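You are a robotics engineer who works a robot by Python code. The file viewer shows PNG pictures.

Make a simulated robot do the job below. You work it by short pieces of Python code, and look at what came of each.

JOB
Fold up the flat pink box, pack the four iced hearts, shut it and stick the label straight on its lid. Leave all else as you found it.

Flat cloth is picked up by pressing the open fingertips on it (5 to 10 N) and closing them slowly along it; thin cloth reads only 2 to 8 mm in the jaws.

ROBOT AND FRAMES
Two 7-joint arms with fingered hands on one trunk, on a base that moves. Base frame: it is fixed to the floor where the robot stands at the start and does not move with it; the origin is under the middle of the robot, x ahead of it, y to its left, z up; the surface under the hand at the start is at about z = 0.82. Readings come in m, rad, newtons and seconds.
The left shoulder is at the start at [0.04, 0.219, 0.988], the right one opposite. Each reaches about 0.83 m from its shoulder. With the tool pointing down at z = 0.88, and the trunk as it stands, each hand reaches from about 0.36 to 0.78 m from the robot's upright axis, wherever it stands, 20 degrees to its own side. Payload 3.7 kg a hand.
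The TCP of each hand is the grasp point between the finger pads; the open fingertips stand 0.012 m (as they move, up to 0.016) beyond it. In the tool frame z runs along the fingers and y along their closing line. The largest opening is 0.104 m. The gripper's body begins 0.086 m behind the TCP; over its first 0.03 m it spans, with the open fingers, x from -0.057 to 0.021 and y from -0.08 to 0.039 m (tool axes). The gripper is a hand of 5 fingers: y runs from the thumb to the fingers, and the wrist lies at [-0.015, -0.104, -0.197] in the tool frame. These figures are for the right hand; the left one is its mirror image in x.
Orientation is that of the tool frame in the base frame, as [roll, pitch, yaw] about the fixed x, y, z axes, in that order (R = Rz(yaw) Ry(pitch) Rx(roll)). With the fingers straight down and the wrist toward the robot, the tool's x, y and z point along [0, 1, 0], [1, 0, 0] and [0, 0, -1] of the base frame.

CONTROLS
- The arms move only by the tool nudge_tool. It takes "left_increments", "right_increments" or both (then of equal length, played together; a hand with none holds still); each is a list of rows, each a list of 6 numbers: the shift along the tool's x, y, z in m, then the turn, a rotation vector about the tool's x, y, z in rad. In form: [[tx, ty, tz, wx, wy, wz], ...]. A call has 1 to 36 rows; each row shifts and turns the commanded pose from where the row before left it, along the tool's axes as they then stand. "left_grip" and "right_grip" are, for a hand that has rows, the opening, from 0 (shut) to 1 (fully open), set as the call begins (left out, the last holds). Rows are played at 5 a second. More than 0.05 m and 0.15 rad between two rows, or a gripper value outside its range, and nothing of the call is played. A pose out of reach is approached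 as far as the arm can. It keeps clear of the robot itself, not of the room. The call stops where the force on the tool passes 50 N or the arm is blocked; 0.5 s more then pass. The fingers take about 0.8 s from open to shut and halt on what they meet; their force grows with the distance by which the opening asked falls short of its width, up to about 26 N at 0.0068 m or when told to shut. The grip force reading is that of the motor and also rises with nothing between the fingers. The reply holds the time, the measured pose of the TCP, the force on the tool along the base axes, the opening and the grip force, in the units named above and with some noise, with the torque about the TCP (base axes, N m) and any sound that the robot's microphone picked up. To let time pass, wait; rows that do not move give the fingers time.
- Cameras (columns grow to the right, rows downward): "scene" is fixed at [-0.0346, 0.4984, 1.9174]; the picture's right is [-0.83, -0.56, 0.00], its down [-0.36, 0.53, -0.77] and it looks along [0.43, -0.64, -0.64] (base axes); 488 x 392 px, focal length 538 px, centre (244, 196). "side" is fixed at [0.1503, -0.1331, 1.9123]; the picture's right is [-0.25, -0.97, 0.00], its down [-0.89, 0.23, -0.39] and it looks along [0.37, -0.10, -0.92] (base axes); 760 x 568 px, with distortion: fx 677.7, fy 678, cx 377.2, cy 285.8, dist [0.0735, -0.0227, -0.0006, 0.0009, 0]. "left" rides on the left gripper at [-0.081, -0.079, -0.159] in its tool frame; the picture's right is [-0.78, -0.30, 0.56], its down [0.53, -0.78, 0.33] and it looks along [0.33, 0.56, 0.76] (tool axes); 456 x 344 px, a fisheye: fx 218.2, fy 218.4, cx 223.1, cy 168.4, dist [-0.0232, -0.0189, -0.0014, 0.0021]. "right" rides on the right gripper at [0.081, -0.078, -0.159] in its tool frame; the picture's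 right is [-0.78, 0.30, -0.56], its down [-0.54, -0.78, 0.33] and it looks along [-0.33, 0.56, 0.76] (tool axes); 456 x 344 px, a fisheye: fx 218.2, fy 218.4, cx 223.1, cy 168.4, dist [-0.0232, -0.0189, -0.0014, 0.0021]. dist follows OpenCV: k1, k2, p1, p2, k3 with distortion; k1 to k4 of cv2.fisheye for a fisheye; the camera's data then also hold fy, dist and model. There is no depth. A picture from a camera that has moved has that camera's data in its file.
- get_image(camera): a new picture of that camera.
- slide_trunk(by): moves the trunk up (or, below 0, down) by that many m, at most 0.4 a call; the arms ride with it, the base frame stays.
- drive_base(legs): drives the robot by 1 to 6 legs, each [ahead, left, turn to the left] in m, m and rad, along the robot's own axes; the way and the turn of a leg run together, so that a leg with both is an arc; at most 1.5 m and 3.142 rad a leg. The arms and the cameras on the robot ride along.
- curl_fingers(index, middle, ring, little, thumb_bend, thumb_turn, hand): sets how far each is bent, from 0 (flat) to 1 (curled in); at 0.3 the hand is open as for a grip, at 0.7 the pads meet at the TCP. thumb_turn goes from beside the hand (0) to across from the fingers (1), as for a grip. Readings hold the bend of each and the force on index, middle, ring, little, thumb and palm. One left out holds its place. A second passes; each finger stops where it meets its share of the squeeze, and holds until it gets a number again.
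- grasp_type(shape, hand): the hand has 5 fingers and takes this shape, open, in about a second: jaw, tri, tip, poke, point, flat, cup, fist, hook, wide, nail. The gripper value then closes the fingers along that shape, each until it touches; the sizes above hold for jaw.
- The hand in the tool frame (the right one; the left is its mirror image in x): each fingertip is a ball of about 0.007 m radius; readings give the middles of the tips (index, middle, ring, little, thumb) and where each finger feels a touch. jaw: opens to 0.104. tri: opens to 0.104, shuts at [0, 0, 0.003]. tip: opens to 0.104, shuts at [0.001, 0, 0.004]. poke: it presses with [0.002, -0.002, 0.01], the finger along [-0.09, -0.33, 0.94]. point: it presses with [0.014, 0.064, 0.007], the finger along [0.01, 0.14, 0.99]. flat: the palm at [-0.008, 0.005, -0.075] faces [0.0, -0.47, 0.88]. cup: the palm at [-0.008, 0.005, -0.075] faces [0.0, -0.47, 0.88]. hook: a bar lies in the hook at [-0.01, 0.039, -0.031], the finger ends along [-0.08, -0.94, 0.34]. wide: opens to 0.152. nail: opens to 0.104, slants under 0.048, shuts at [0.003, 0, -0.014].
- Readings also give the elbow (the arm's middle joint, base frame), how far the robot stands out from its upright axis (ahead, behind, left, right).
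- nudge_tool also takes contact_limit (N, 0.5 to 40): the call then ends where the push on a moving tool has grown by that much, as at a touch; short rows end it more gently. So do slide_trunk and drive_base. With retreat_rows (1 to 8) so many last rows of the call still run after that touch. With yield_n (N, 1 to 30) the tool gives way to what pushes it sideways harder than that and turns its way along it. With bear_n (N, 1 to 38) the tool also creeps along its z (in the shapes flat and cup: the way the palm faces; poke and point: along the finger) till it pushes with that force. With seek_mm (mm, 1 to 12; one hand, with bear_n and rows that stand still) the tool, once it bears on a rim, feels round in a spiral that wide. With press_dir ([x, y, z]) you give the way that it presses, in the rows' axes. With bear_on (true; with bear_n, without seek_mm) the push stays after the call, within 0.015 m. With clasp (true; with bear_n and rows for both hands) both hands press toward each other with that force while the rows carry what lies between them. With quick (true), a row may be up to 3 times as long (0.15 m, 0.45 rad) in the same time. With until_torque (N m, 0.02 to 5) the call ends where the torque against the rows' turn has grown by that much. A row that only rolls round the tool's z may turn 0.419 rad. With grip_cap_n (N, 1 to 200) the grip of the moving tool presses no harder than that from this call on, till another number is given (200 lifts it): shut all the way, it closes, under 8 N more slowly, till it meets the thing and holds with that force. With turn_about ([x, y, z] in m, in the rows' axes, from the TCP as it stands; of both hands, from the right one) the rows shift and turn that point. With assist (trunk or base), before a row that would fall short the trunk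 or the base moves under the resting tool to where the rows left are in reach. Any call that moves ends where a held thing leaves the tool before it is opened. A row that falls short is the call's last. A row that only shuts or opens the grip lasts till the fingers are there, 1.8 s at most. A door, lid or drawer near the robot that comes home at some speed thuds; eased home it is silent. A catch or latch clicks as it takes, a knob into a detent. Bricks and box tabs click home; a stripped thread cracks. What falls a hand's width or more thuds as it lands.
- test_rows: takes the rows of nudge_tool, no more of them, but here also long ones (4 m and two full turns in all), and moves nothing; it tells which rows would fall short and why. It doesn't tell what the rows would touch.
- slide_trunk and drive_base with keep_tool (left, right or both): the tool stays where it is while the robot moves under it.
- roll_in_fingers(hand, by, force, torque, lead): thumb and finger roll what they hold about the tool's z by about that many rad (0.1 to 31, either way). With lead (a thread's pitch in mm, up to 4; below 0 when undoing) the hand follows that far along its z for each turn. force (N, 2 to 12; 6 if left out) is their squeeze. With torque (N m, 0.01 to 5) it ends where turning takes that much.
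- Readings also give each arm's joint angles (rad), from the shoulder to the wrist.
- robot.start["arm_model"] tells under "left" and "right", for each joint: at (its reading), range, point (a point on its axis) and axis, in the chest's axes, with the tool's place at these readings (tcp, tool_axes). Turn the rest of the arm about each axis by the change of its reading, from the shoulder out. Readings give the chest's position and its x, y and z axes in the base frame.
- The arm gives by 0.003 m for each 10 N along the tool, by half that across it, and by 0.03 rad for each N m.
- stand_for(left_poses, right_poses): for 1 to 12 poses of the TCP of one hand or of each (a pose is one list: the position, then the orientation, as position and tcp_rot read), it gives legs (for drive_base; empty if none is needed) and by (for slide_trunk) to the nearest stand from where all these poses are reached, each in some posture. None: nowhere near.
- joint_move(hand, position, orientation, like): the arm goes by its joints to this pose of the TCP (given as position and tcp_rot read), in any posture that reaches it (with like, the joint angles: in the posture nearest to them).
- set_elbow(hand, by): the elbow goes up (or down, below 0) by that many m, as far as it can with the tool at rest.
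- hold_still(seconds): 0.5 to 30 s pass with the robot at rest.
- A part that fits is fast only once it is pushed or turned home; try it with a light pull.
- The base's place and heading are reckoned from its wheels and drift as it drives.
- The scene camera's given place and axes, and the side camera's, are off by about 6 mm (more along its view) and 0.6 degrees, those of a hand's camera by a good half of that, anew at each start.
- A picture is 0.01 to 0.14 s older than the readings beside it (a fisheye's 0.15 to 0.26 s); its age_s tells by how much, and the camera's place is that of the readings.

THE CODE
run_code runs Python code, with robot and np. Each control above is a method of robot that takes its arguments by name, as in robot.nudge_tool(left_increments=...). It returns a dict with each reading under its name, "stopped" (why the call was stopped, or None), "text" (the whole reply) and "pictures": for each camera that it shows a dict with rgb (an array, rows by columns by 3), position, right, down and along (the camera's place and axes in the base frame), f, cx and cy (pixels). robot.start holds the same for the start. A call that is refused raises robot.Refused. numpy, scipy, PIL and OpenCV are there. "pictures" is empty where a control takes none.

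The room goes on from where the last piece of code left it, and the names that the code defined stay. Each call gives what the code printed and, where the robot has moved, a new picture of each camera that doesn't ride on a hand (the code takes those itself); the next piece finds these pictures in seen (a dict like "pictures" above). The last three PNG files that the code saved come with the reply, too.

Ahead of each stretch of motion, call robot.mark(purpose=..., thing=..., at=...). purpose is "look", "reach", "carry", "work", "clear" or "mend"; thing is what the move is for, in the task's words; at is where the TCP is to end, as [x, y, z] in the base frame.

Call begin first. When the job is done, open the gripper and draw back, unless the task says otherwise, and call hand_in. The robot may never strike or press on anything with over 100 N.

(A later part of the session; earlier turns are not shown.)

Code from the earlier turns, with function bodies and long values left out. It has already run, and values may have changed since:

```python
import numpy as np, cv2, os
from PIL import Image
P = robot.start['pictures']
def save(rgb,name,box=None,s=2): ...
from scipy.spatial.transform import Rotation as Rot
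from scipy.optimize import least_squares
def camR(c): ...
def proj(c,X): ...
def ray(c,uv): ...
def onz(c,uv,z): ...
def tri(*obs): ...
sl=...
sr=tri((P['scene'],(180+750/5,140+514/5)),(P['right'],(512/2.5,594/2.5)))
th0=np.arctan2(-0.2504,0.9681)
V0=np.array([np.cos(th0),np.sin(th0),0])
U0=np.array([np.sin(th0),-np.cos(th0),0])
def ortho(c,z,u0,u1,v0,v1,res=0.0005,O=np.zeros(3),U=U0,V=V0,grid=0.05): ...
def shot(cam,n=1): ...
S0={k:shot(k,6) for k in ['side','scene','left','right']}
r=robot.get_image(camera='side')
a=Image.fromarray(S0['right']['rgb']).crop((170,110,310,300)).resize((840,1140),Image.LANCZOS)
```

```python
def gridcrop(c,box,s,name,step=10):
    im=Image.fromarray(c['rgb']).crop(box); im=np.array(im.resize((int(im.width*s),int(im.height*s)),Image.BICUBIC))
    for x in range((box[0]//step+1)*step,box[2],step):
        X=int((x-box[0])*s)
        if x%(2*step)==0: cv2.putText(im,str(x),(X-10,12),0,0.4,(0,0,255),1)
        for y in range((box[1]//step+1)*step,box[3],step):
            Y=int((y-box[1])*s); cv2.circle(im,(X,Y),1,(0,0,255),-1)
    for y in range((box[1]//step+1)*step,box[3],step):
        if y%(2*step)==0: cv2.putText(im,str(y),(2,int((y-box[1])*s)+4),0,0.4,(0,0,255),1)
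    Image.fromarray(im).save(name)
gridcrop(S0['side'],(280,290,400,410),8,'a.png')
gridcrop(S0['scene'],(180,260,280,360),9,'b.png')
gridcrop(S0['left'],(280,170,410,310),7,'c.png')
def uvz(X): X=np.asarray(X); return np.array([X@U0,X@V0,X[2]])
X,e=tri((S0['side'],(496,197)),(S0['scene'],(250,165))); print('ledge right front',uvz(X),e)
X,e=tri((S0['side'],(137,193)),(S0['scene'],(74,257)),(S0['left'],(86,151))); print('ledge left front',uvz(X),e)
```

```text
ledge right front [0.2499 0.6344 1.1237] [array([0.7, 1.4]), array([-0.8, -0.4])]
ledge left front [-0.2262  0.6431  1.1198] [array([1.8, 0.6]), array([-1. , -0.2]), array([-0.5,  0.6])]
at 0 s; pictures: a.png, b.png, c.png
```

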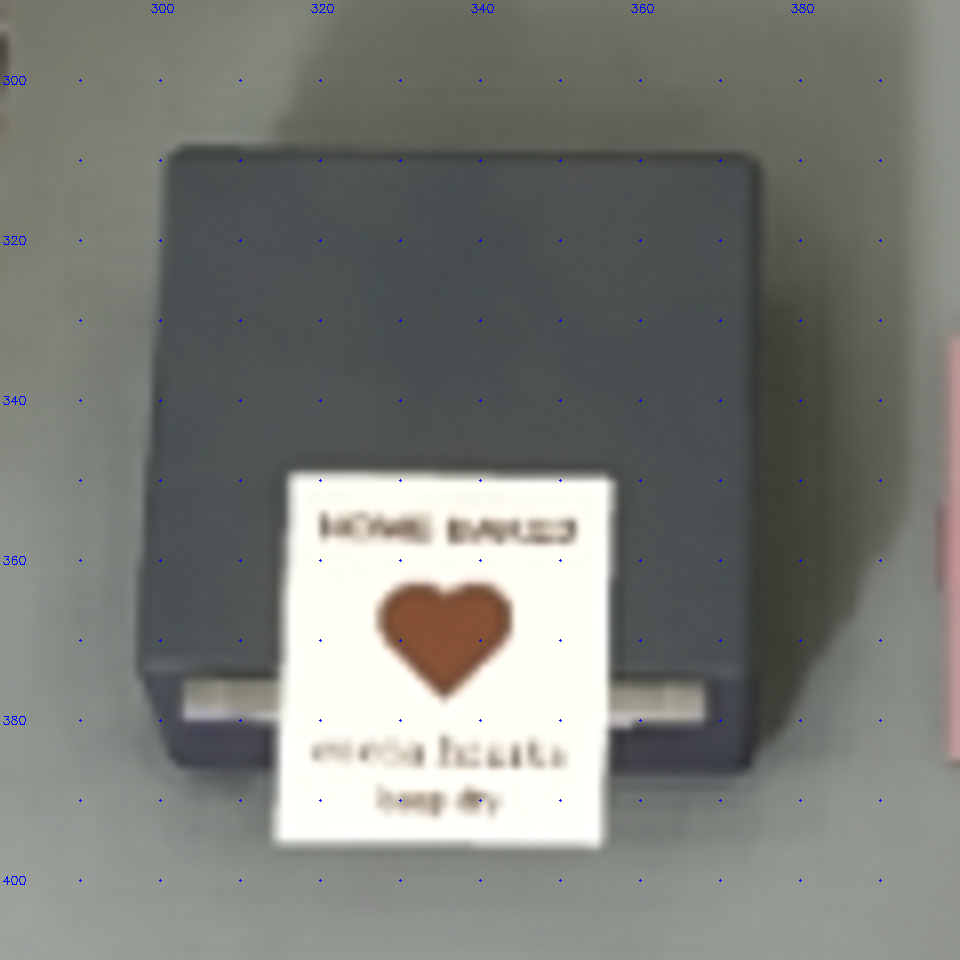

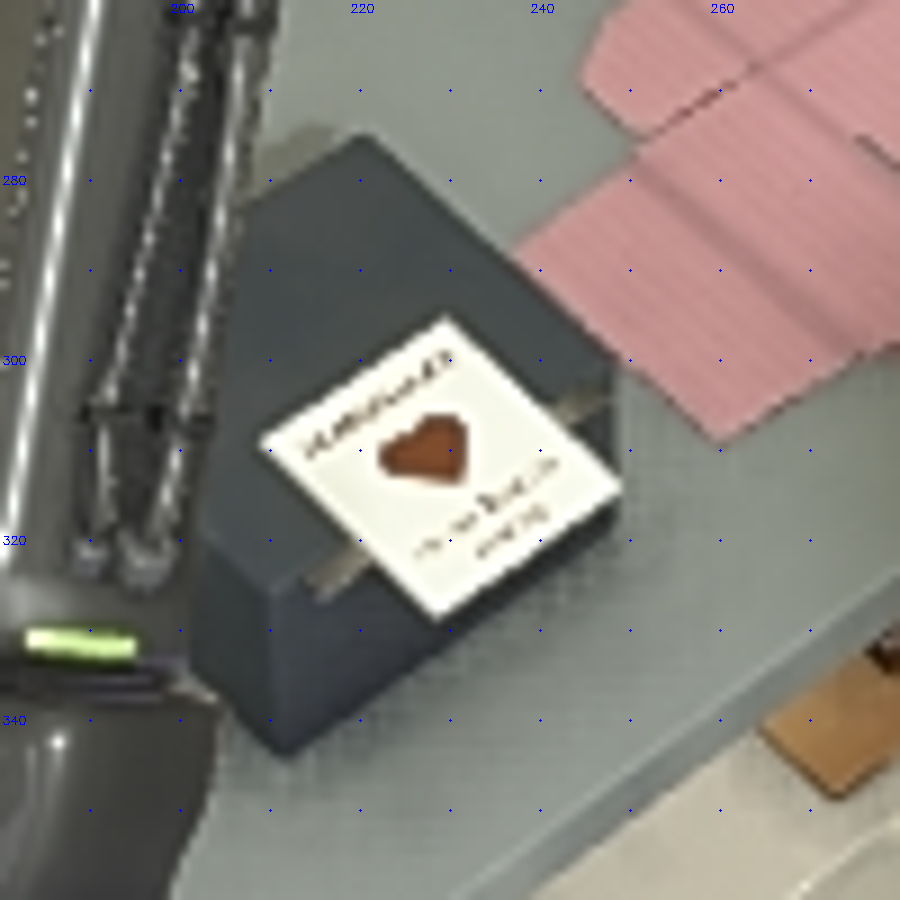

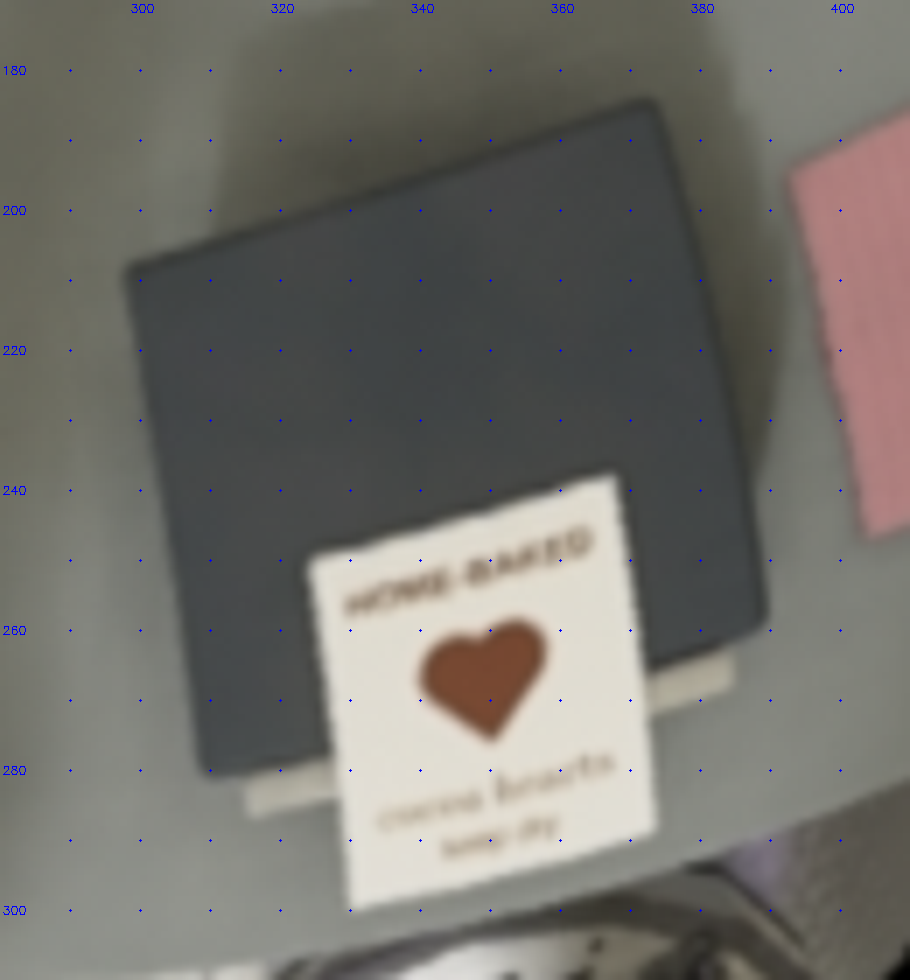

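```python
def adj(c,p):
    # p: rotvec (cam axes), shift (cam axes)
    c=dict(c); R=camR(c); Rn=Rot.from_rotvec(p[:3]).as_matrix()@R
    c['position']=np.asarray(c['position'])+R.T@np.asarray(p[3:6]); c['right'],c['down'],c['along']=Rn
    return c
def rays(c,UV):
    UV=np.asarray(UV,float); fx=c['f']; fy=c.get('fy',fx); m=c.get('model')
    x=(UV[:,0]-c['cx'])/fx; y=(UV[:,1]-c['cy'])/fy
    if m=='fisheye':
        td=np.hypot(x,y)+1e-12; k=c['dist']; th=td.copy()
        for _ in range(20): th=td/(1+k[0]*th**2+k[1]*th**4+k[2]*th**6+k[3]*th**8)
        d=np.stack([x/td*np.sin(th),y/td*np.sin(th),np.cos(th)],1)
    else:
        if m=='radial':
            k1,k2,p1,p2,k3=c['dist']; x0,y0=x,y
            for _ in range(10):
                r2=x*x+y*y; q=1+k1*r2+k2*r2**2+k3*r2**3
                x,y=(x0-2*p1*x*y-p2*(r2+2*x*x))/q,(y0-p1*(r2+2*y*y)-2*p2*x*y)/q
        d=np.stack([x,y,np.ones_like(x)],1); d/=np.linalg.norm(d,axis=1)[:,None]
    return d@camR(c)
def onzs(c,UV,z):
    d=rays(c,UV); p=np.asarray(c['position']); return p+d*((z-p[2])/d[:,2])[:,None]
def contour(f,thr,up=6):
    g=cv2.resize(f.astype(np.float32),None,fx=up,fy=up,interpolation=cv2.INTER_CUBIC)
    cs,_=cv2.findContours((g>thr).astype(np.uint8),cv2.RETR_LIST,cv2.CHAIN_APPROX_NONE)
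    return np.concatenate([(k[::up,0,:]+0.5)/up for k in cs if len(k)>60])
# segments in the blank's frame: (axis of the constant coord, sign, param, lo, hi)
par0=dict(bf=0.101,bt=0.245,ai=0.208,ae=0.149,aw=0.139,at=0.093)
segs=[(1,-1,'bf',-0.095,-0.018),(1,-1,'bf',0.018,0.095),(1,1,'bt',-0.07,0.07)]
for s in (-1,1):
    segs+=[(0,s,'ai',-0.04,-0.016),(0,s,'ai',0.016,0.04),(0,s,'ae',-0.078,-0.06),(0,s,'ae',0.06,0.078),(0,s,'aw',0.155,0.177),(0,s,'at',0.208,0.224)]
init={'side':(0.336,0.5025,-0.008),'scene':(0.3445,0.505,-0.016),'right':(0.341,0.503,-0.005),'left':(0.341,0.503,-0.008)}
def toblank(X,o):
    q=np.stack([X@U0-o[0],X@V0-o[1]],1); cs,sn=np.cos(o[2]),np.sin(o[2]); return q@np.array([[cs,-sn],[sn,cs]])
obs={}
for k,c in S0.items():
    im=c['rgb'].astype(float); f=(im[...,0]-im[...,1])/(im.sum(2)/3+10)
    X0=0.34*U0+0.5*V0+[0,0,0.822] if k!='left' else 0.2*U0+0.5*V0+[0,0,0.822]
    x,y=proj(c,X0).astype(int); hi=f[y,x]; x,y=proj(c,0.15*U0+0.66*V0+[0,0,0.82]).astype(int); lo=f[y,x]
    f=(im[...,0]-im[...,1]); x,y=proj(c,X0).astype(int); hi=f[y,x]; x,y=proj(c,0.17*U0+0.6*V0+[0,0,0.82]).astype(int); lo=f[y,x]
    UV=contour(f,(hi+lo)/2*0.95); q=toblank(onzs(c,UV,0.82),init[k]); L=[]
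    for ax,s,nm,a,b in segs:
        m=(abs(q[:,ax]-s*par0[nm])<0.005)&(q[:,1-ax]>a)&(q[:,1-ax]<b)
        if m.sum()>=4 and np.std(q[m,ax])<0.0009: L.append((ax,s,nm,UV[m]))
    obs[k]=L; print(k,hi,lo,[(l[2],l[1],len(l[3])) for l in L])
pts={'L1':{'side':(316.1,348.9),'scene':(208.6,309),'left':(324,249.4)},
     'L2':{'side':(356.7,349.7),'scene':(229.4,294.7),'left':(368.2,237.4)},
     'L3':{'side':(355.5,396),'scene':(249.4,314.2),'left':(374,288.8)},
     'L4':{'side':(314.2,395.3),'scene':(228.5,329.2),'left':(329.8,300.2)},
     'D2':{'side':(375.2,309.5),'scene':(220.6,274.5),'left':(373.8,183.6),'right':(97,39)},
     'SL':{'side':(380+335/4,200+635/4),'scene':(180+490/5,140+687/5),'right':(40+507/7,70+515/7),'left':(1110/2.5,494/2.5)},
     'SR':{'scene':(180+750/5,140+514/5),'right':(170+210/6,110+765/6)}}
names=list(S0); pn=list(par0); ptn=list(pts)
X0=[tri(*[(S0[k],np.array(v)) for k,v in pts[n].items()])[0] for n in ptn]
x0=np.concatenate([np.zeros(24),[0.341,0.503,-0.008,0.822],[par0[n] for n in pn],np.ravel(X0)])
def res(x):
    r=[]; o=x[24:27]; z=x[27]; pr=dict(zip(pn,x[28:34])); Xs=x[34:].reshape(-1,3)
    C={k:adj(S0[k],x[6*i:6*i+6]) for i,k in enumerate(names)}
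    for i,k in enumerate(names):
        s=1 if k in('side','scene') else 0.55
        r+=list(x[6*i:6*i+3]/(0.006*s))+list(x[6*i+3:6*i+6]/(np.array([0.003,0.003,0.005])*s))
        for ax,sg,nm,UV in obs[k]:
            q=toblank(onzs(C[k],UV,z),o); r+=list((q[:,ax]-sg*pr[nm])/0.0005/np.sqrt(len(UV)/2))
    for n,X in zip(ptn,Xs):
        for k,v in pts[n].items(): r+=list((proj(C[k],X)-v)/0.5)
        if n[0]=='S': r.append((X[2]-z)/0.0005)
    r+=list((Xs[:4,2]-Xs[:4,2].mean())/0.0005)
    r.append((z-0.822)/0.004)
    return np.array(r)
sol=least_squares(res,x0,loss='soft_l1'); x=sol.x
print(sol.cost,x[:24].reshape(4,6),x[24:28],dict(zip(pn,x[28:34].round(4))))
for n,X in zip(ptn,x[34:].reshape(-1,3)): print(n,uvz(X))
CAL={k:x[6*i:6*i+6].copy() for i,k in enumerate(names)}
cov=np.linalg.inv(sol.jac.T@sol.jac); print(np.sqrt(np.diag(cov))[24:34])
```

```text
side 58.0 -5.0 [('bf', -1, 48), ('bf', -1, 48), ('bt', 1, 79), ('ai', -1, 14), ('ai', -1, 14), ('ae', -1, 11), ('ae', -1, 10), ('aw', -1, 11), ('at', -1, 8), ('ae', 1, 11), ('aw', 1, 12), ('at', 1, 8)]
scene 54.0 -6.0 [('bf', -1, 21), ('bf', -1, 19), ('bt', 1, 35), ('ai', -1, 7), ('ai', -1, 7), ('ae', -1, 5), ('ae', -1, 5), ('aw', -1, 5), ('ai', 1, 6), ('ae', 1, 5), ('ae', 1, 5), ('aw', 1, 5)]
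left 50.0 0.0 [('bt', 1, 30), ('ai', -1, 14), ('ai', -1, 14), ('ae', -1, 10), ('ae', -1, 10), ('aw', -1, 9), ('at', -1, 6)]
right 50.0 -3.0 [('bf', -1, 45), ('bf', -1, 45), ('bt', 1, 50), ('ai', -1, 12), ('ai', -1, 11), ('ae', -1, 10), ('ae', -1, 8), ('aw', -1, 7), ('at', -1, 4), ('ai', 1, 11), ('ae', 1, 9), ('aw', 1, 8)]
15.724635213389853 [[-0.0003 -0.0022  0.0018  0.0001  0.0003 -0.0008]
 [ 0.0011  0.0026  0.003   0.0021  0.0026  0.0013]
 [-0.0008 -0.0009  0.0009 -0.     -0.0005  0.0008]
 [ 0.003   0.0017 -0.0055  0.0004 -0.0006 -0.0027]] [ 0.3396  0.4505 -0.0098  0.8189] {'bf': np.float64(0.0491), 'bt': np.float64(0.298), 'ai': np.float64(0.2098), 'ae': np.float64(0.1508), 'aw': np.float64(0.1399), 'at': np.float64(0.0935)}
L1 [-0.0019  0.4975  0.8944]
L2 [0.062  0.496  0.8945]
L3 [0.0607 0.4227 0.8944]
L4 [-0.0026  0.4234  0.8943]
D2 [0.0905 0.5645 0.8903]
SL [0.2385 0.5045 0.8189]
SR [0.4417 0.5014 0.8189]
code6:75: RuntimeWarning: invalid value encountered in sqrt
  cov=np.linalg.inv(sol.jac.T@sol.jac); print(np.sqrt(np.diag(cov))[24:34])
[   nan    nan 0.0026 0.0026    nan    nan 0.0008 0.0006 0.0006 0.0004]
at 0 s; pictures: none, as the robot has not moved
```

```python
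def cal(k,c): return adj(c,CAL[k])
def shot(cam,n=1,raw=False):
    ims=[]
    for i in range(n):
        r=robot.get_image(camera=cam); c=dict(r['pictures'][cam]); ims.append(np.asarray(c['rgb']).astype(float))
    c['rgb']=np.mean(ims,0).round().astype(np.uint8); c['raw']={k:c[k] for k in('position','right','down','along')}
    return cal(cam,c)
C0={k:cal(k,S0[k]) for k in S0}
ang=-0.0098
UB=np.cos(ang)*U0+np.sin(ang)*V0; VB=-np.sin(ang)*U0+np.cos(ang)*V0
OB=0.3396*U0+0.4505*V0+0.0525*VB
print(OB,UB,VB)
import matplotlib; matplotlib.use('Agg'); import matplotlib.pyplot as plt
fig,axs=plt.subplots(4,1,figsize=(14,13))
for k in ['side','right','scene']:
    def prof(a0,a1,b0,b1,ax):
        im=ortho(C0[k],0.819,a0,a1,b0,b1,0.00025,OB,UB,VB,0).astype(float)
        g=im[...,0].mean(ax)
        return (np.arange(a0,a1,0.00025) if ax==0 else np.arange(b1,b0,-0.00025)),g
    t,g=prof(-0.08,-0.03,-0.11,0.255,1); axs[0].plot(t,g,label=k)
    t,g=prof(-0.22,-0.08,0.015,0.04,0); axs[1].plot(t,g)
    t,g=prof(-0.16,-0.08,-0.08,-0.06,0); axs[2].plot(t,g)
    t,g=prof(-0.16,-0.08,0.15,0.175,0); axs[3].plot(t,g)
axs[0].legend()
for a in axs: a.grid(which='both'); a.minorticks_on()
plt.tight_layout(); plt.savefig('a.png')
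Image.fromarray(ortho(C0['right'],0.819,-0.23,0.23,-0.12,0.26,0.0004,OB,UB,VB,0.025)).save('b.png')
```

```text
[ 0.4018 -0.4552  0.    ] [-0.2599 -0.9656  0.    ] [ 0.9656 -0.2599  0.    ]
Traceback (most recent call last):
  File "code7", line 14, in <module>
    import matplotlib; matplotlib.use('Agg'); import matplotlib.pyplot as plt
    ^^^^^^^^^^^^^^^^^
ModuleNotFoundError: No module named 'matplotlib'
at 0 s; pictures: none, as the robot has not moved
```

```python
from scipy.signal import find_peaks
from scipy.ndimage import gaussian_filter1d
for k in ['side','right','scene','left']:
    def prof(a0,a1,b0,b1,ax):
        im=ortho(C0[k],0.819,a0,a1,b0,b1,0.00025,OB,UB,VB,0).astype(float)
        g=im[...,0].mean(ax); t=(np.arange(a0,a1,0.00025) if ax==0 else np.arange(b1,b0,-0.00025))
        g=gaussian_filter1d(g,3); i,pp=find_peaks(-g,prominence=7,width=1)
        return [(round(t[j],4),round(w*0.25,1)) for j,w in zip(i,pp['widths'])]
    f=lambda L:[(float(a),float(b)) for a,b in L]
    print(k,'long',f(prof(-0.08,-0.03,-0.10,0.245,1)))
    print('  side',f(prof(-0.205,0.205,0.015,0.04,0)))
    print('  ear',f(prof(-0.148,0.148,-0.08,-0.06,0)))
    print('  bear',f(prof(-0.148,0.148,0.06,0.08,0)))
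    print('  wing',f(prof(-0.137,0.137,0.15,0.175,0)))
Image.fromarray(ortho(C0['right'],0.819,-0.23,0.23,-0.12,0.26,0.0004,OB,UB,VB,0.025)).save('b.png')
Image.fromarray(ortho(C0['side'],0.819,-0.23,0.0,-0.12,0.26,0.0003,OB,UB,VB,0.02)).save('a.png')
```

```text
side long [(0.2002, 7.0), (0.1007, 6.4), (0.051, 6.1), (-0.052, 5.3)]
  side [(-0.1582, 9.4), (-0.1057, 7.3), (0.119, 41.2)]
  ear [(-0.1042, 7.4), (0.0705, 28.4)]
  bear [(-0.1037, 8.0), (0.0655, 8.8), (0.123, 38.1)]
  wing [(-0.0972, 6.2), (0.0413, 21.5), (0.0975, 6.9)]
right long [(0.2, 8.9), (0.1007, 7.4), (0.0512, 6.6), (-0.0518, 5.5)]
  side [(-0.1587, 9.3), (-0.1055, 7.1), (0.1055, 6.8), (0.1343, 16.6), (0.192, 15.7)]
  ear [(-0.1042, 7.1), (0.1173, 23.2)]
  bear [(-0.1037, 7.6), (0.1033, 6.9)]
  wing [(-0.097, 6.8), (0.0603, 12.3), (0.0855, 49.0), (0.1118, 17.1)]
scene long [(0.1997, 7.3), (0.1005, 6.8), (0.051, 6.4), (-0.0515, 5.6)]
  side [(-0.1587, 9.2), (-0.1055, 7.0), (0.1058, 6.9), (0.1588, 10.6), (0.2003, 5.6)]
  ear [(-0.1042, 7.3), (0.103, 7.0)]
  bear [(-0.1037, 7.6), (0.1033, 6.7)]
  wing [(-0.097, 6.0), (0.0975, 6.5)]
left long [(0.1997, 8.1), (0.1, 6.8)]
  side [(-0.1592, 9.5), (-0.1055, 7.8)]
  ear []
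  bear [(-0.1037, 8.7)]
  wing [(-0.097, 7.5)]
at 0 s; pictures: b.png, a.png
```

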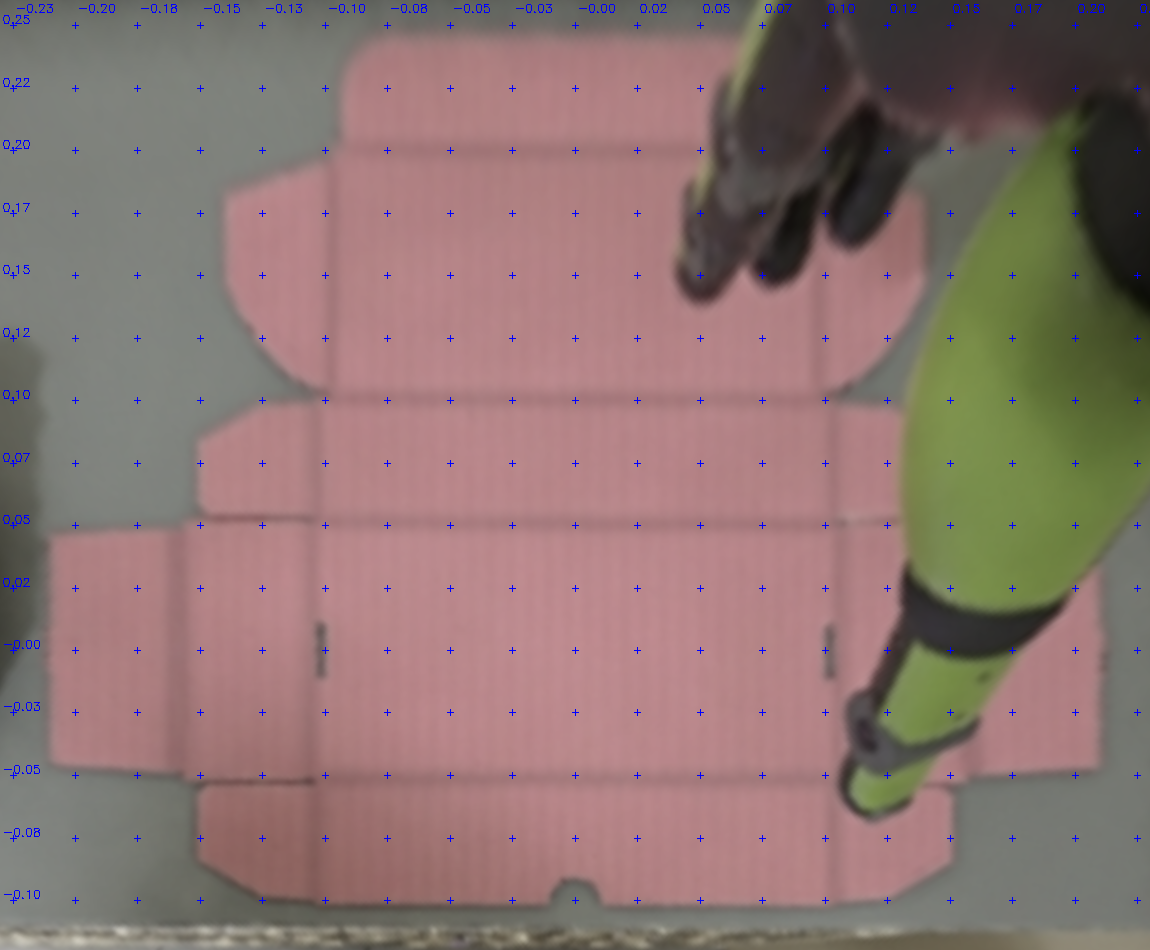

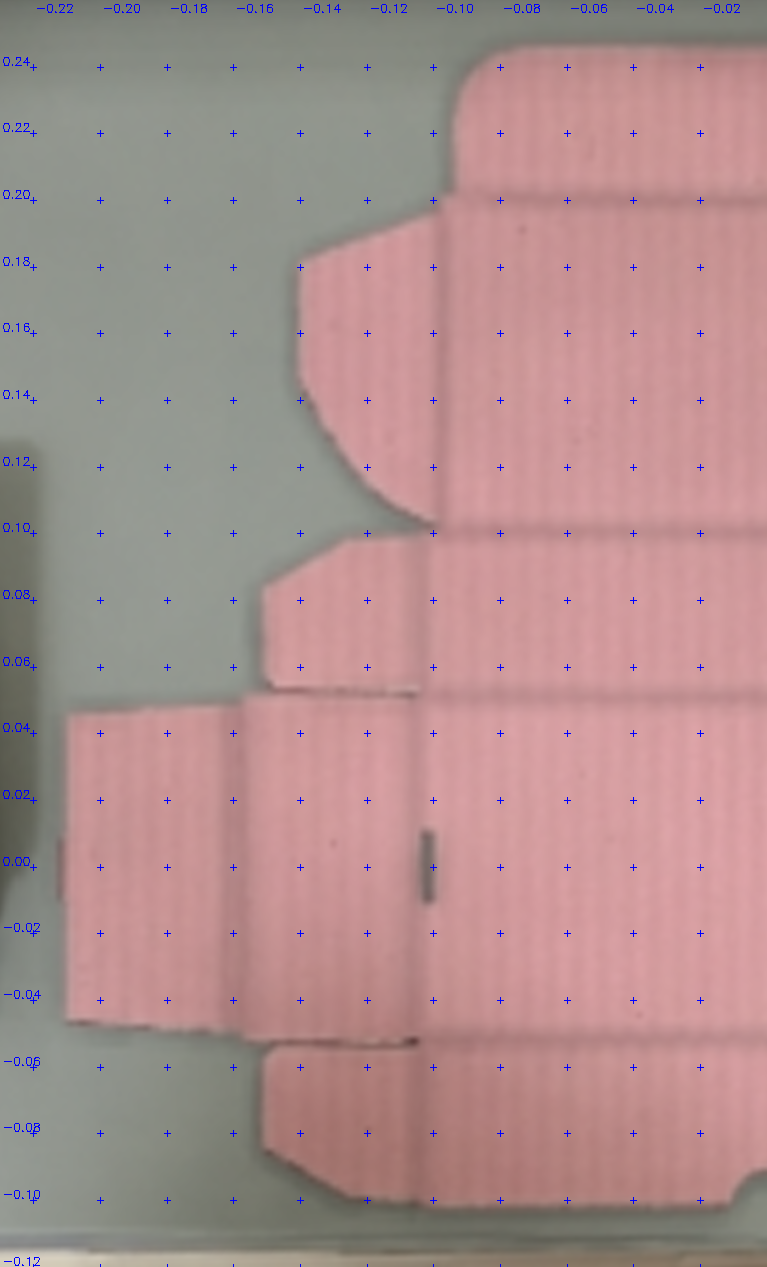

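```python
st=robot.start
def pose(r,h): return np.array(r[h+'_position']),Rot.from_euler('xyz',r[h+'_tcp_rot']).as_matrix()
p,R=pose(st,'right')
def onplane_tool(c,uv,p,R,x):
    d=R.T@ray(c,uv); o=R.T@(c['position']-p); return o+d*(x-o[0])/d[0]
for nm,(px,py),xx in [('itip',(360,275),0.006),('idip',(400,255),0.006),('ipip',(460,245),0.006),('imcp',(670,215),0.006),('ttip',(150,965),0),('tip',(215,905),0),('tmcp',(385,830),0),('tcmc',(700,610),0)]:
    print(nm,onplane_tool(C0['right'],(170+px/6,110+py/6),p,R,xx))
for k in ['right','side','scene']:
    print(k,[proj(C0[k],p+R@np.array(t)).round(1) for t in st['right_fingertips']])
gridcrop(C0['scene'],(290,145,410,250),10,'a.png')
gridcrop(C0['side'],(540,280,700,420),8,'b.png')
gridcrop(C0['right'],(170,110,456,344),4,'c.png')
```

```text
itip [0.006  0.0633 0.0121]
idip [ 0.006   0.0615 -0.0007]
ipip [ 0.006   0.0536 -0.0201]
imcp [ 0.006   0.0326 -0.0693]
ttip [ 0.     -0.0621  0.0109]
tip [ 0.     -0.0521 -0.0015]
tmcp [ 0.     -0.042  -0.0353]
tcmc [ 0.     -0.0217 -0.0784]
right [array([233.8, 156.6]), array([244.9, 165. ]), array([258.9, 171.7]), array([280.5, 175.5]), array([201.5, 268.3])]
side [array([558.3, 313.8]), array([568.5, 311.2]), array([580., 307.]), array([594.4, 301.7]), array([591.9, 387.2])]
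scene [array([306.7, 213. ]), array([309.5, 209.8]), array([312.3, 205.2]), array([316.6, 197.1]), array([347.7, 228.1])]
at 0 s; pictures: a.png, b.png, c.png
```

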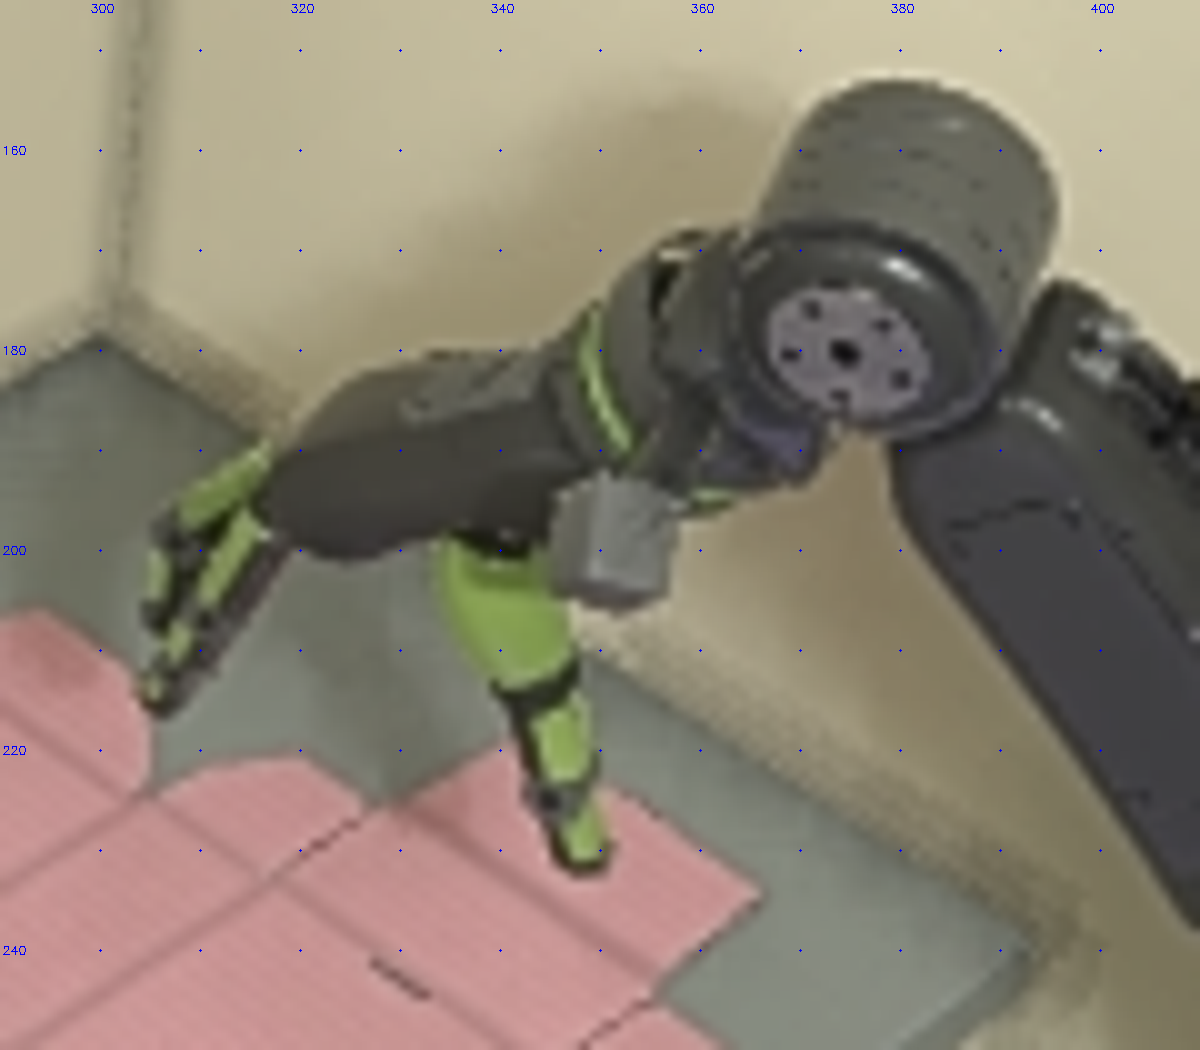

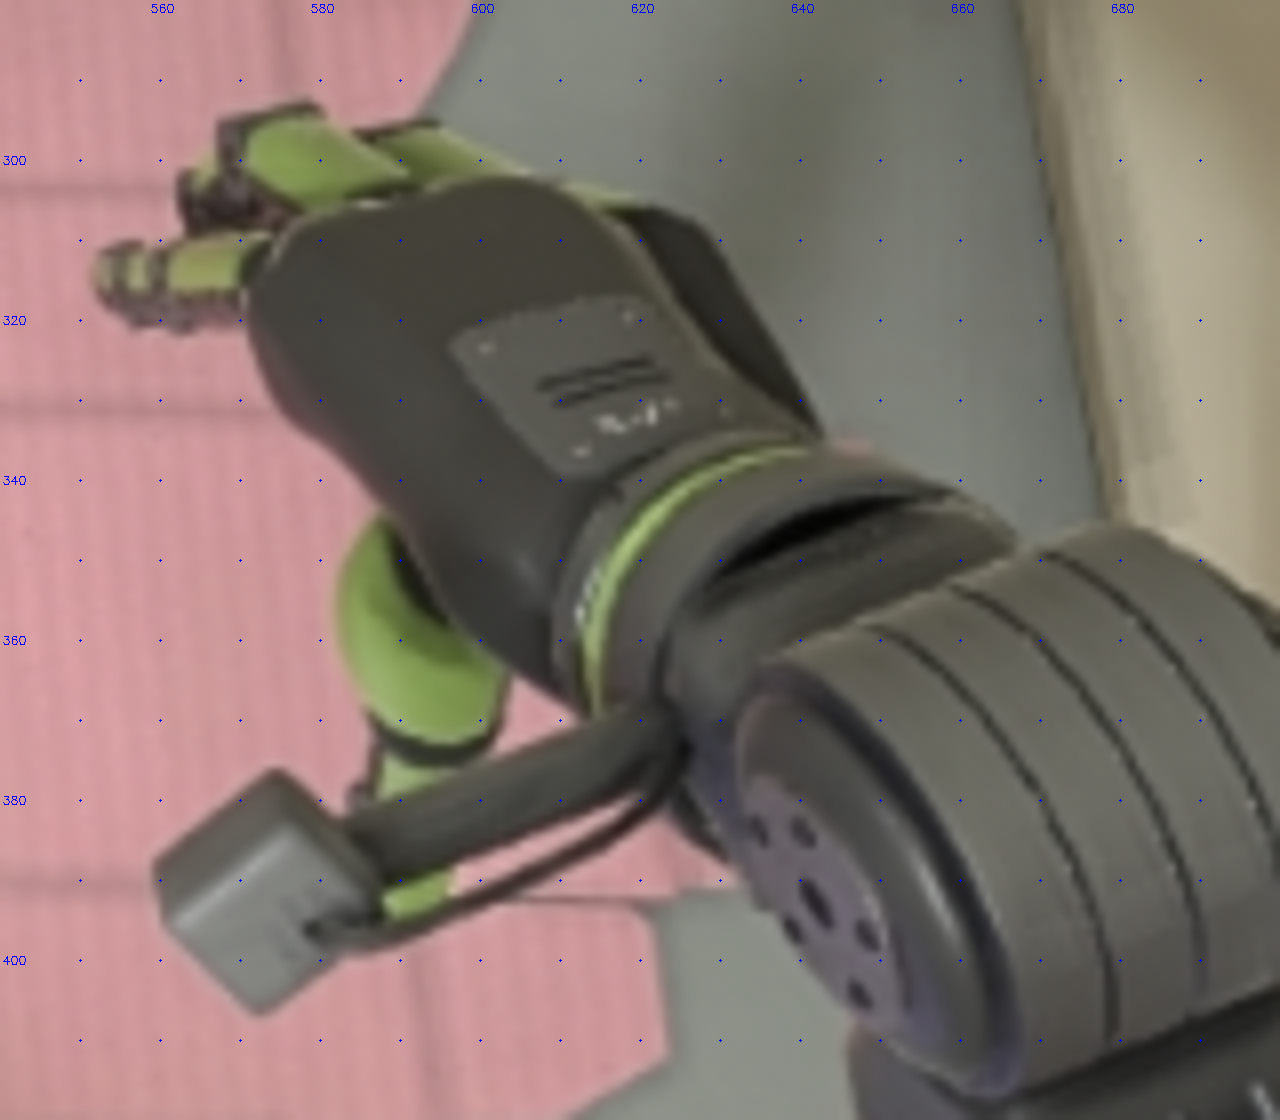

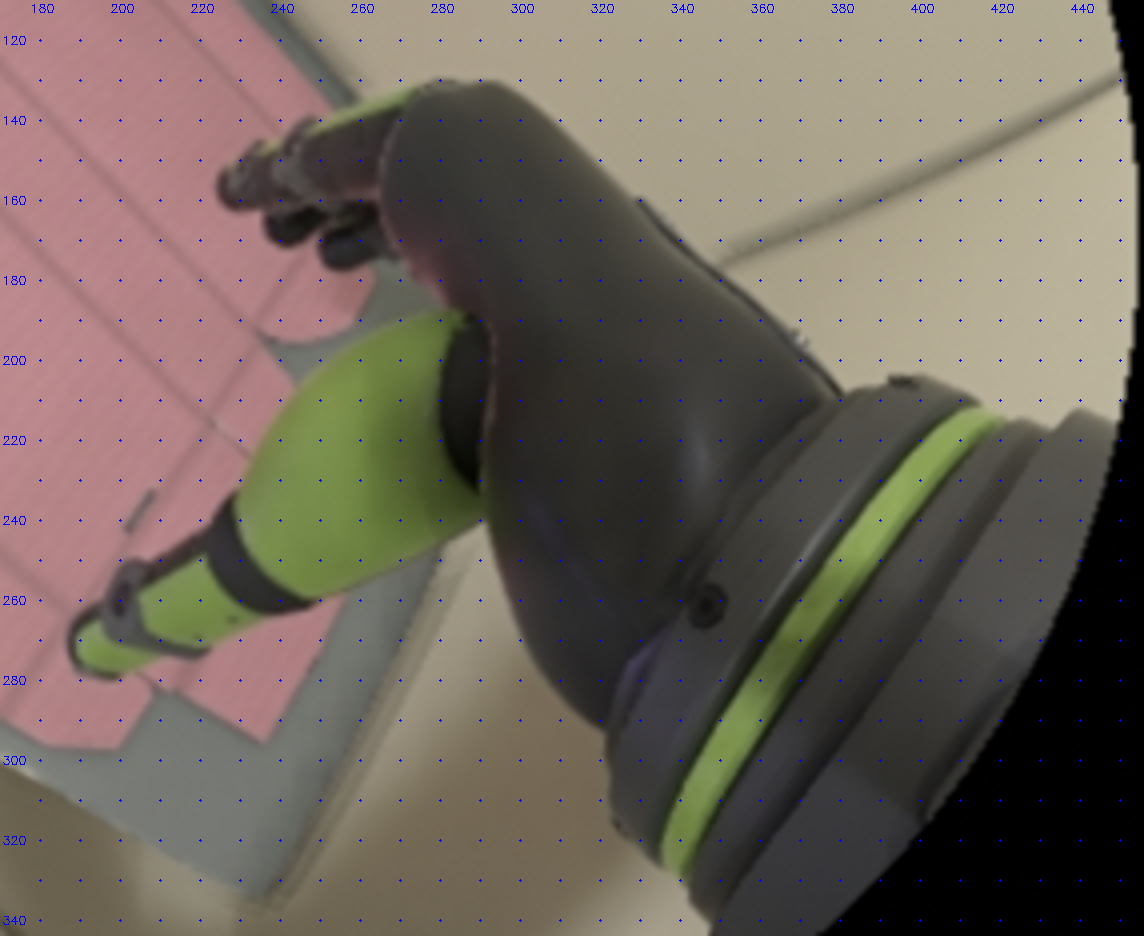

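```python
def draw_ball(im,c,X,r,box,s,col=(255,255,0)):
    d=np.asarray(X)-c['position']; d/=np.linalg.norm(d); a=np.cross(d,[0.3,0.2,1]); a/=np.linalg.norm(a); b=np.cross(d,a)
    t=np.linspace(0,2*np.pi,24); uv=(proj(c,X+r*(np.cos(t)[:,None]*a+np.sin(t)[:,None]*b))-box[:2])*s
    cv2.polylines(im,[uv.round().astype(np.int32)],True,col,1,cv2.LINE_AA)
def crop(c,box,s):
    im=Image.fromarray(c['rgb']).crop(box); return np.array(im.resize((int(im.width*s),int(im.height*s)),Image.BICUBIC))
ims=[]
for h,box in (('left',(150,120,280,300)),('right',(170,120,300,300))):
    p,R=pose(st,h); im=crop(C0[h],box,5)
    for t in st[h+'_fingertips']: draw_ball(im,C0[h],p+R@np.array(t),0.007,box,5)
    ims.append(im)
Image.fromarray(np.hstack(ims)).save('a.png')
ims=[]
for k,box in (('scene',(290,185,370,245)),('scene',(120,225,200,285)),('side',(540,285,620,405))):
    im=crop(C0[k],box,8)
    for h in ('left','right'):
        p,R=pose(st,h)
        for t in st[h+'_fingertips']: draw_ball(im,C0[k],p+R@np.array(t),0.007,box,8)
    ims.append(im)
Image.fromarray(np.hstack([np.vstack(ims[:2]),ims[2]])).save('b.png')
```

```text
at 0 s; pictures: a.png, b.png
```

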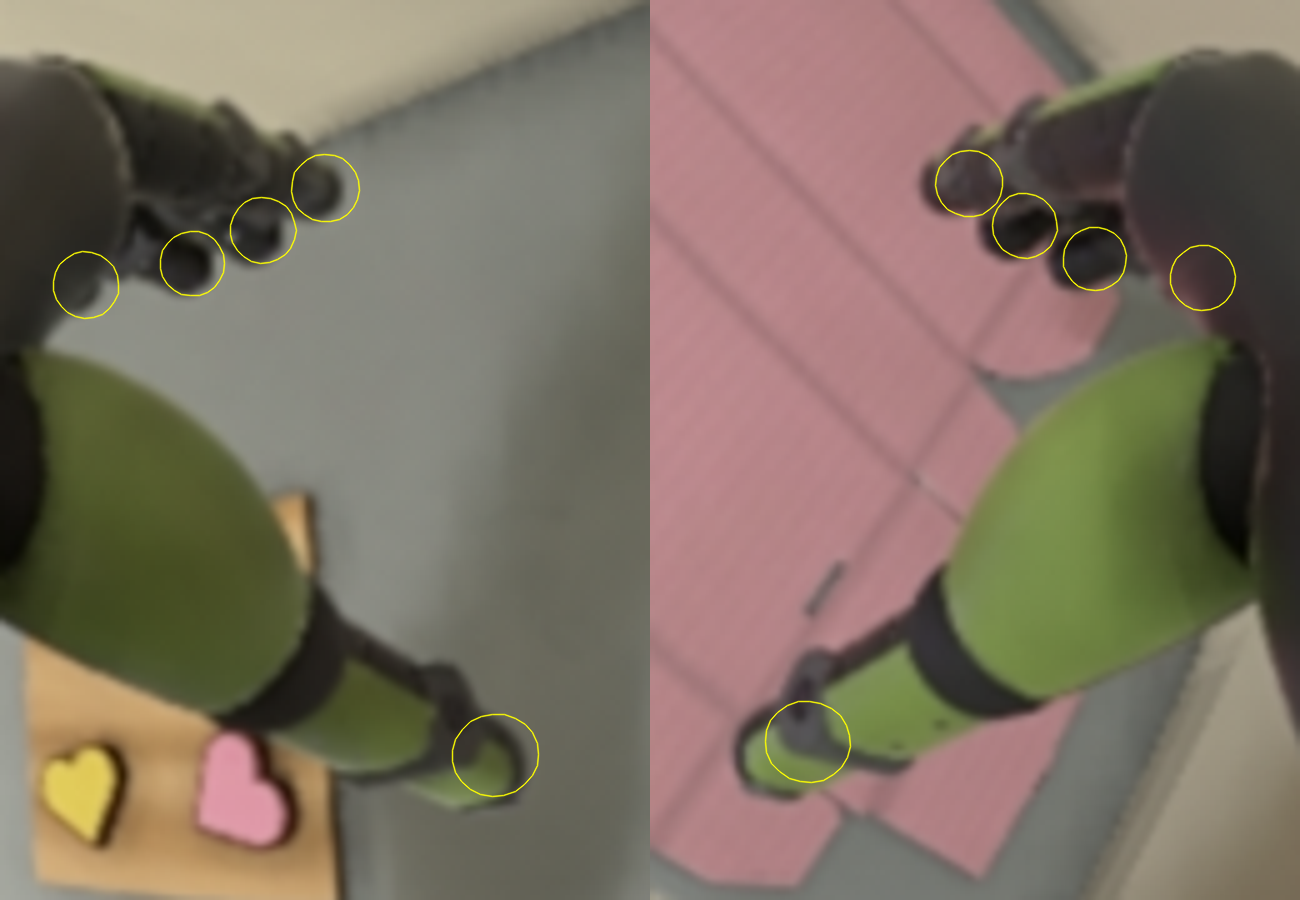

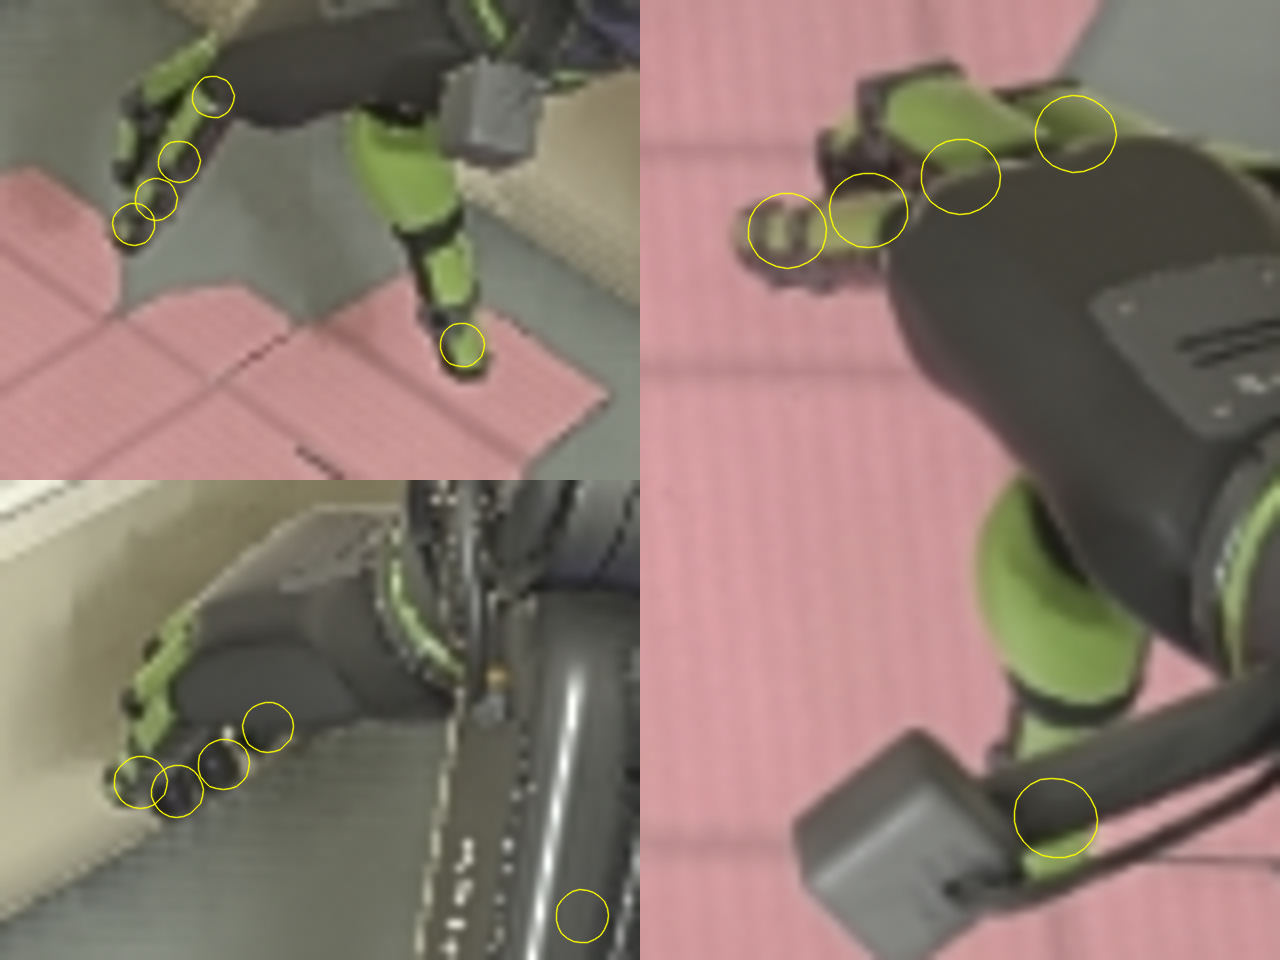

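```python
tipobs=[('left','left',0,(213,157.4)),('left','left',1,(200.6,166)),('left','left',2,(186.8,172.6)),('left','left',4,(246.6,273.6)),
('right','right',0,(229.6,156.8)),('right','right',1,(242,165.6)),('right','right',2,(256.4,172.4)),('right','right',4,(195.4,271.6)),
('scene','right',4,(348.1,229.6)),('scene','right',0,(306.2,214)),('scene','left',0,(136,262.9)),('side','right',0,(556,314.7)),('side','right',4,(592.2,391.2))]
nx=len(x0)
def res2(y):
    x=y[:nx]; off=y[nx:].reshape(2,3); r=list(res(x))+list(off.ravel()/0.002)+[(x[28]-0.1013)/0.0001]
    C={k:adj(S0[k],x[6*i:6*i+6]) for i,k in enumerate(names)}
    for k,h,i,uv in tipobs:
        p,R=pose(st,h); m=np.array([1 if h=='right' else -1,1,1])
        r+=list((proj(C[k],p+R@(np.array(st[h+'_fingertips'][i])+m*off[int(i==4)]))-uv)/0.8)
    return np.array(r)
sol=least_squares(res2,np.concatenate([x0,np.zeros(6)]),loss='soft_l1'); x=sol.x[:nx]
print(sol.cost,x[:24].reshape(4,6),x[24:28],x[28:34],sol.x[nx:]); print(res2(sol.x)[-26:])
for n,X in zip(ptn,x[34:].reshape(-1,3)): print(n,uvz(X))
CAL={k:x[6*i:6*i+6].copy() for i,k in enumerate(names)}
C0={k:cal(k,S0[k]) for k in S0}
ang=x[26]; UB=np.cos(ang)*U0+np.sin(ang)*V0; VB=-np.sin(ang)*U0+np.cos(ang)*V0
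OB=x[24]*U0+x[25]*V0; ZT=x[27]
# work frame W: axes along the blank (u right, v away, z up), origin under the robot's start
RW=np.array([UB,VB,[0,0,1]]).T
def W(X): return np.asarray(X)@RW
def B(X): return np.asarray(X)@RW.T
print('blank centre',W(OB),ZT)
AM=st['arm_model']
def fk(h,q):
    m=AM[h]; Rr=np.eye(3); t=np.zeros(3); ps=[]; ax=[]
    for i in range(7):
        a=np.array(m['axis'][i]); a=a/np.linalg.norm(a); pt=np.array(m['point'][i])
        ps.append(Rr@pt+t); ax.append(Rr@a)
        d=q[i]-m['at'][i]; K=np.array([[0,-a[2],a[1]],[a[2],0,-a[0]],[-a[1],a[0],0]]); Ri=np.eye(3)+np.sin(d)*K+(1-np.cos(d))*K@K
        t=Rr@(pt-Ri@pt)+t; Rr=Rr@Ri
    return Rr@np.array(m['tcp'])+t, Rr@np.array(m['tool_axes']).T, np.array(ps), np.array(ax)
for h in ('left','right'):
    print(h,fk(h,np.zeros(7))[2],fk(h,np.zeros(7))[3],fk(h,np.zeros(7))[0])
Image.fromarray(ortho(C0['side'],0.819,-0.62,0.62,0.33,0.8,0.001,np.zeros(3),UB,VB,0.05)).save('a.png')
Image.fromarray(ortho(C0['scene'],0.819,-0.1,0.62,0.33,0.8,0.0006,np.zeros(3),UB,VB,0.05)).save('b.png')
```

```text
48.88264231662657 [[-0.0009 -0.0041  0.0052  0.0007 -0.0001  0.0024]
 [ 0.0002  0.0044  0.0047  0.006   0.0009  0.0078]
 [-0.0009 -0.0028  0.0059  0.0016 -0.001  -0.0007]
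 [ 0.0022  0.0021 -0.003   0.004  -0.0009 -0.0026]] [ 0.3422  0.5045 -0.0074  0.8222] [0.1013 0.2443 0.2089 0.1501 0.1393 0.0931] [-0.0006  0.0013  0.0012 -0.0002 -0.0026  0.0002]
[-0.0539  0.5538  0.1056  0.0793 -0.066  -0.059   0.2871  0.2153  1.3168  0.2136 -0.277  -0.2668 -0.8295 -0.4748  0.8119 -0.0661  0.5771  0.4452 -0.1331
  0.339  19.3982 -6.7039  1.098  -0.1841 -1.344  -0.6367]
L1 [0.0018 0.4975 0.8975]
L2 [0.0652 0.4963 0.8977]
L3 [0.0641 0.4234 0.8975]
L4 [0.0013 0.424  0.8975]
D2 [0.0934 0.5646 0.8933]
SL [0.241  0.5055 0.8223]
SR [0.4434 0.5031 0.8223]
blank centre [0.3385 0.507  0.    ] 0.8222381659569813
left [[ 0.0391  0.1534  0.0002]
 [ 0.0391  0.2219  0.    ]
 [ 0.0392  0.2216 -0.0951]
 [ 0.0594  0.221  -0.3171]
 [ 0.0394  0.2207 -0.4108]
 [ 0.0396  0.2201 -0.6099]
 [ 0.0396  0.22   -0.6649]] [[ 0.     -1.      0.0028]
 [ 1.      0.      0.0009]
 [-0.0008  0.0029  1.    ]
 [-0.     -1.      0.0028]
 [-0.0009  0.0028  1.    ]
 [ 0.0001 -1.      0.0028]
 [-0.001   0.0028  1.    ]] [ 0.0045  0.2045 -0.8303]
right [[ 0.0391 -0.1478  0.001 ]
 [ 0.0391 -0.2164  0.0012]
 [ 0.0392 -0.2167 -0.094 ]
 [ 0.0593 -0.2173 -0.3159]
 [ 0.0393 -0.2176 -0.4096]
 [ 0.0395 -0.2181 -0.6087]
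 [ 0.0395 -0.2183 -0.6637]] [[ 0.     -1.      0.0028]
 [-1.     -0.     -0.0009]
 [ 0.0009 -0.0028 -1.    ]
 [-0.     -1.      0.0028]
 [ 0.0008 -0.0027 -1.    ]
 [ 0.0001 -1.      0.0027]
 [ 0.0007 -0.0027 -1.    ]] [ 0.0043 -0.2037 -0.8292]
at 0 s; pictures: a.png, b.png
```

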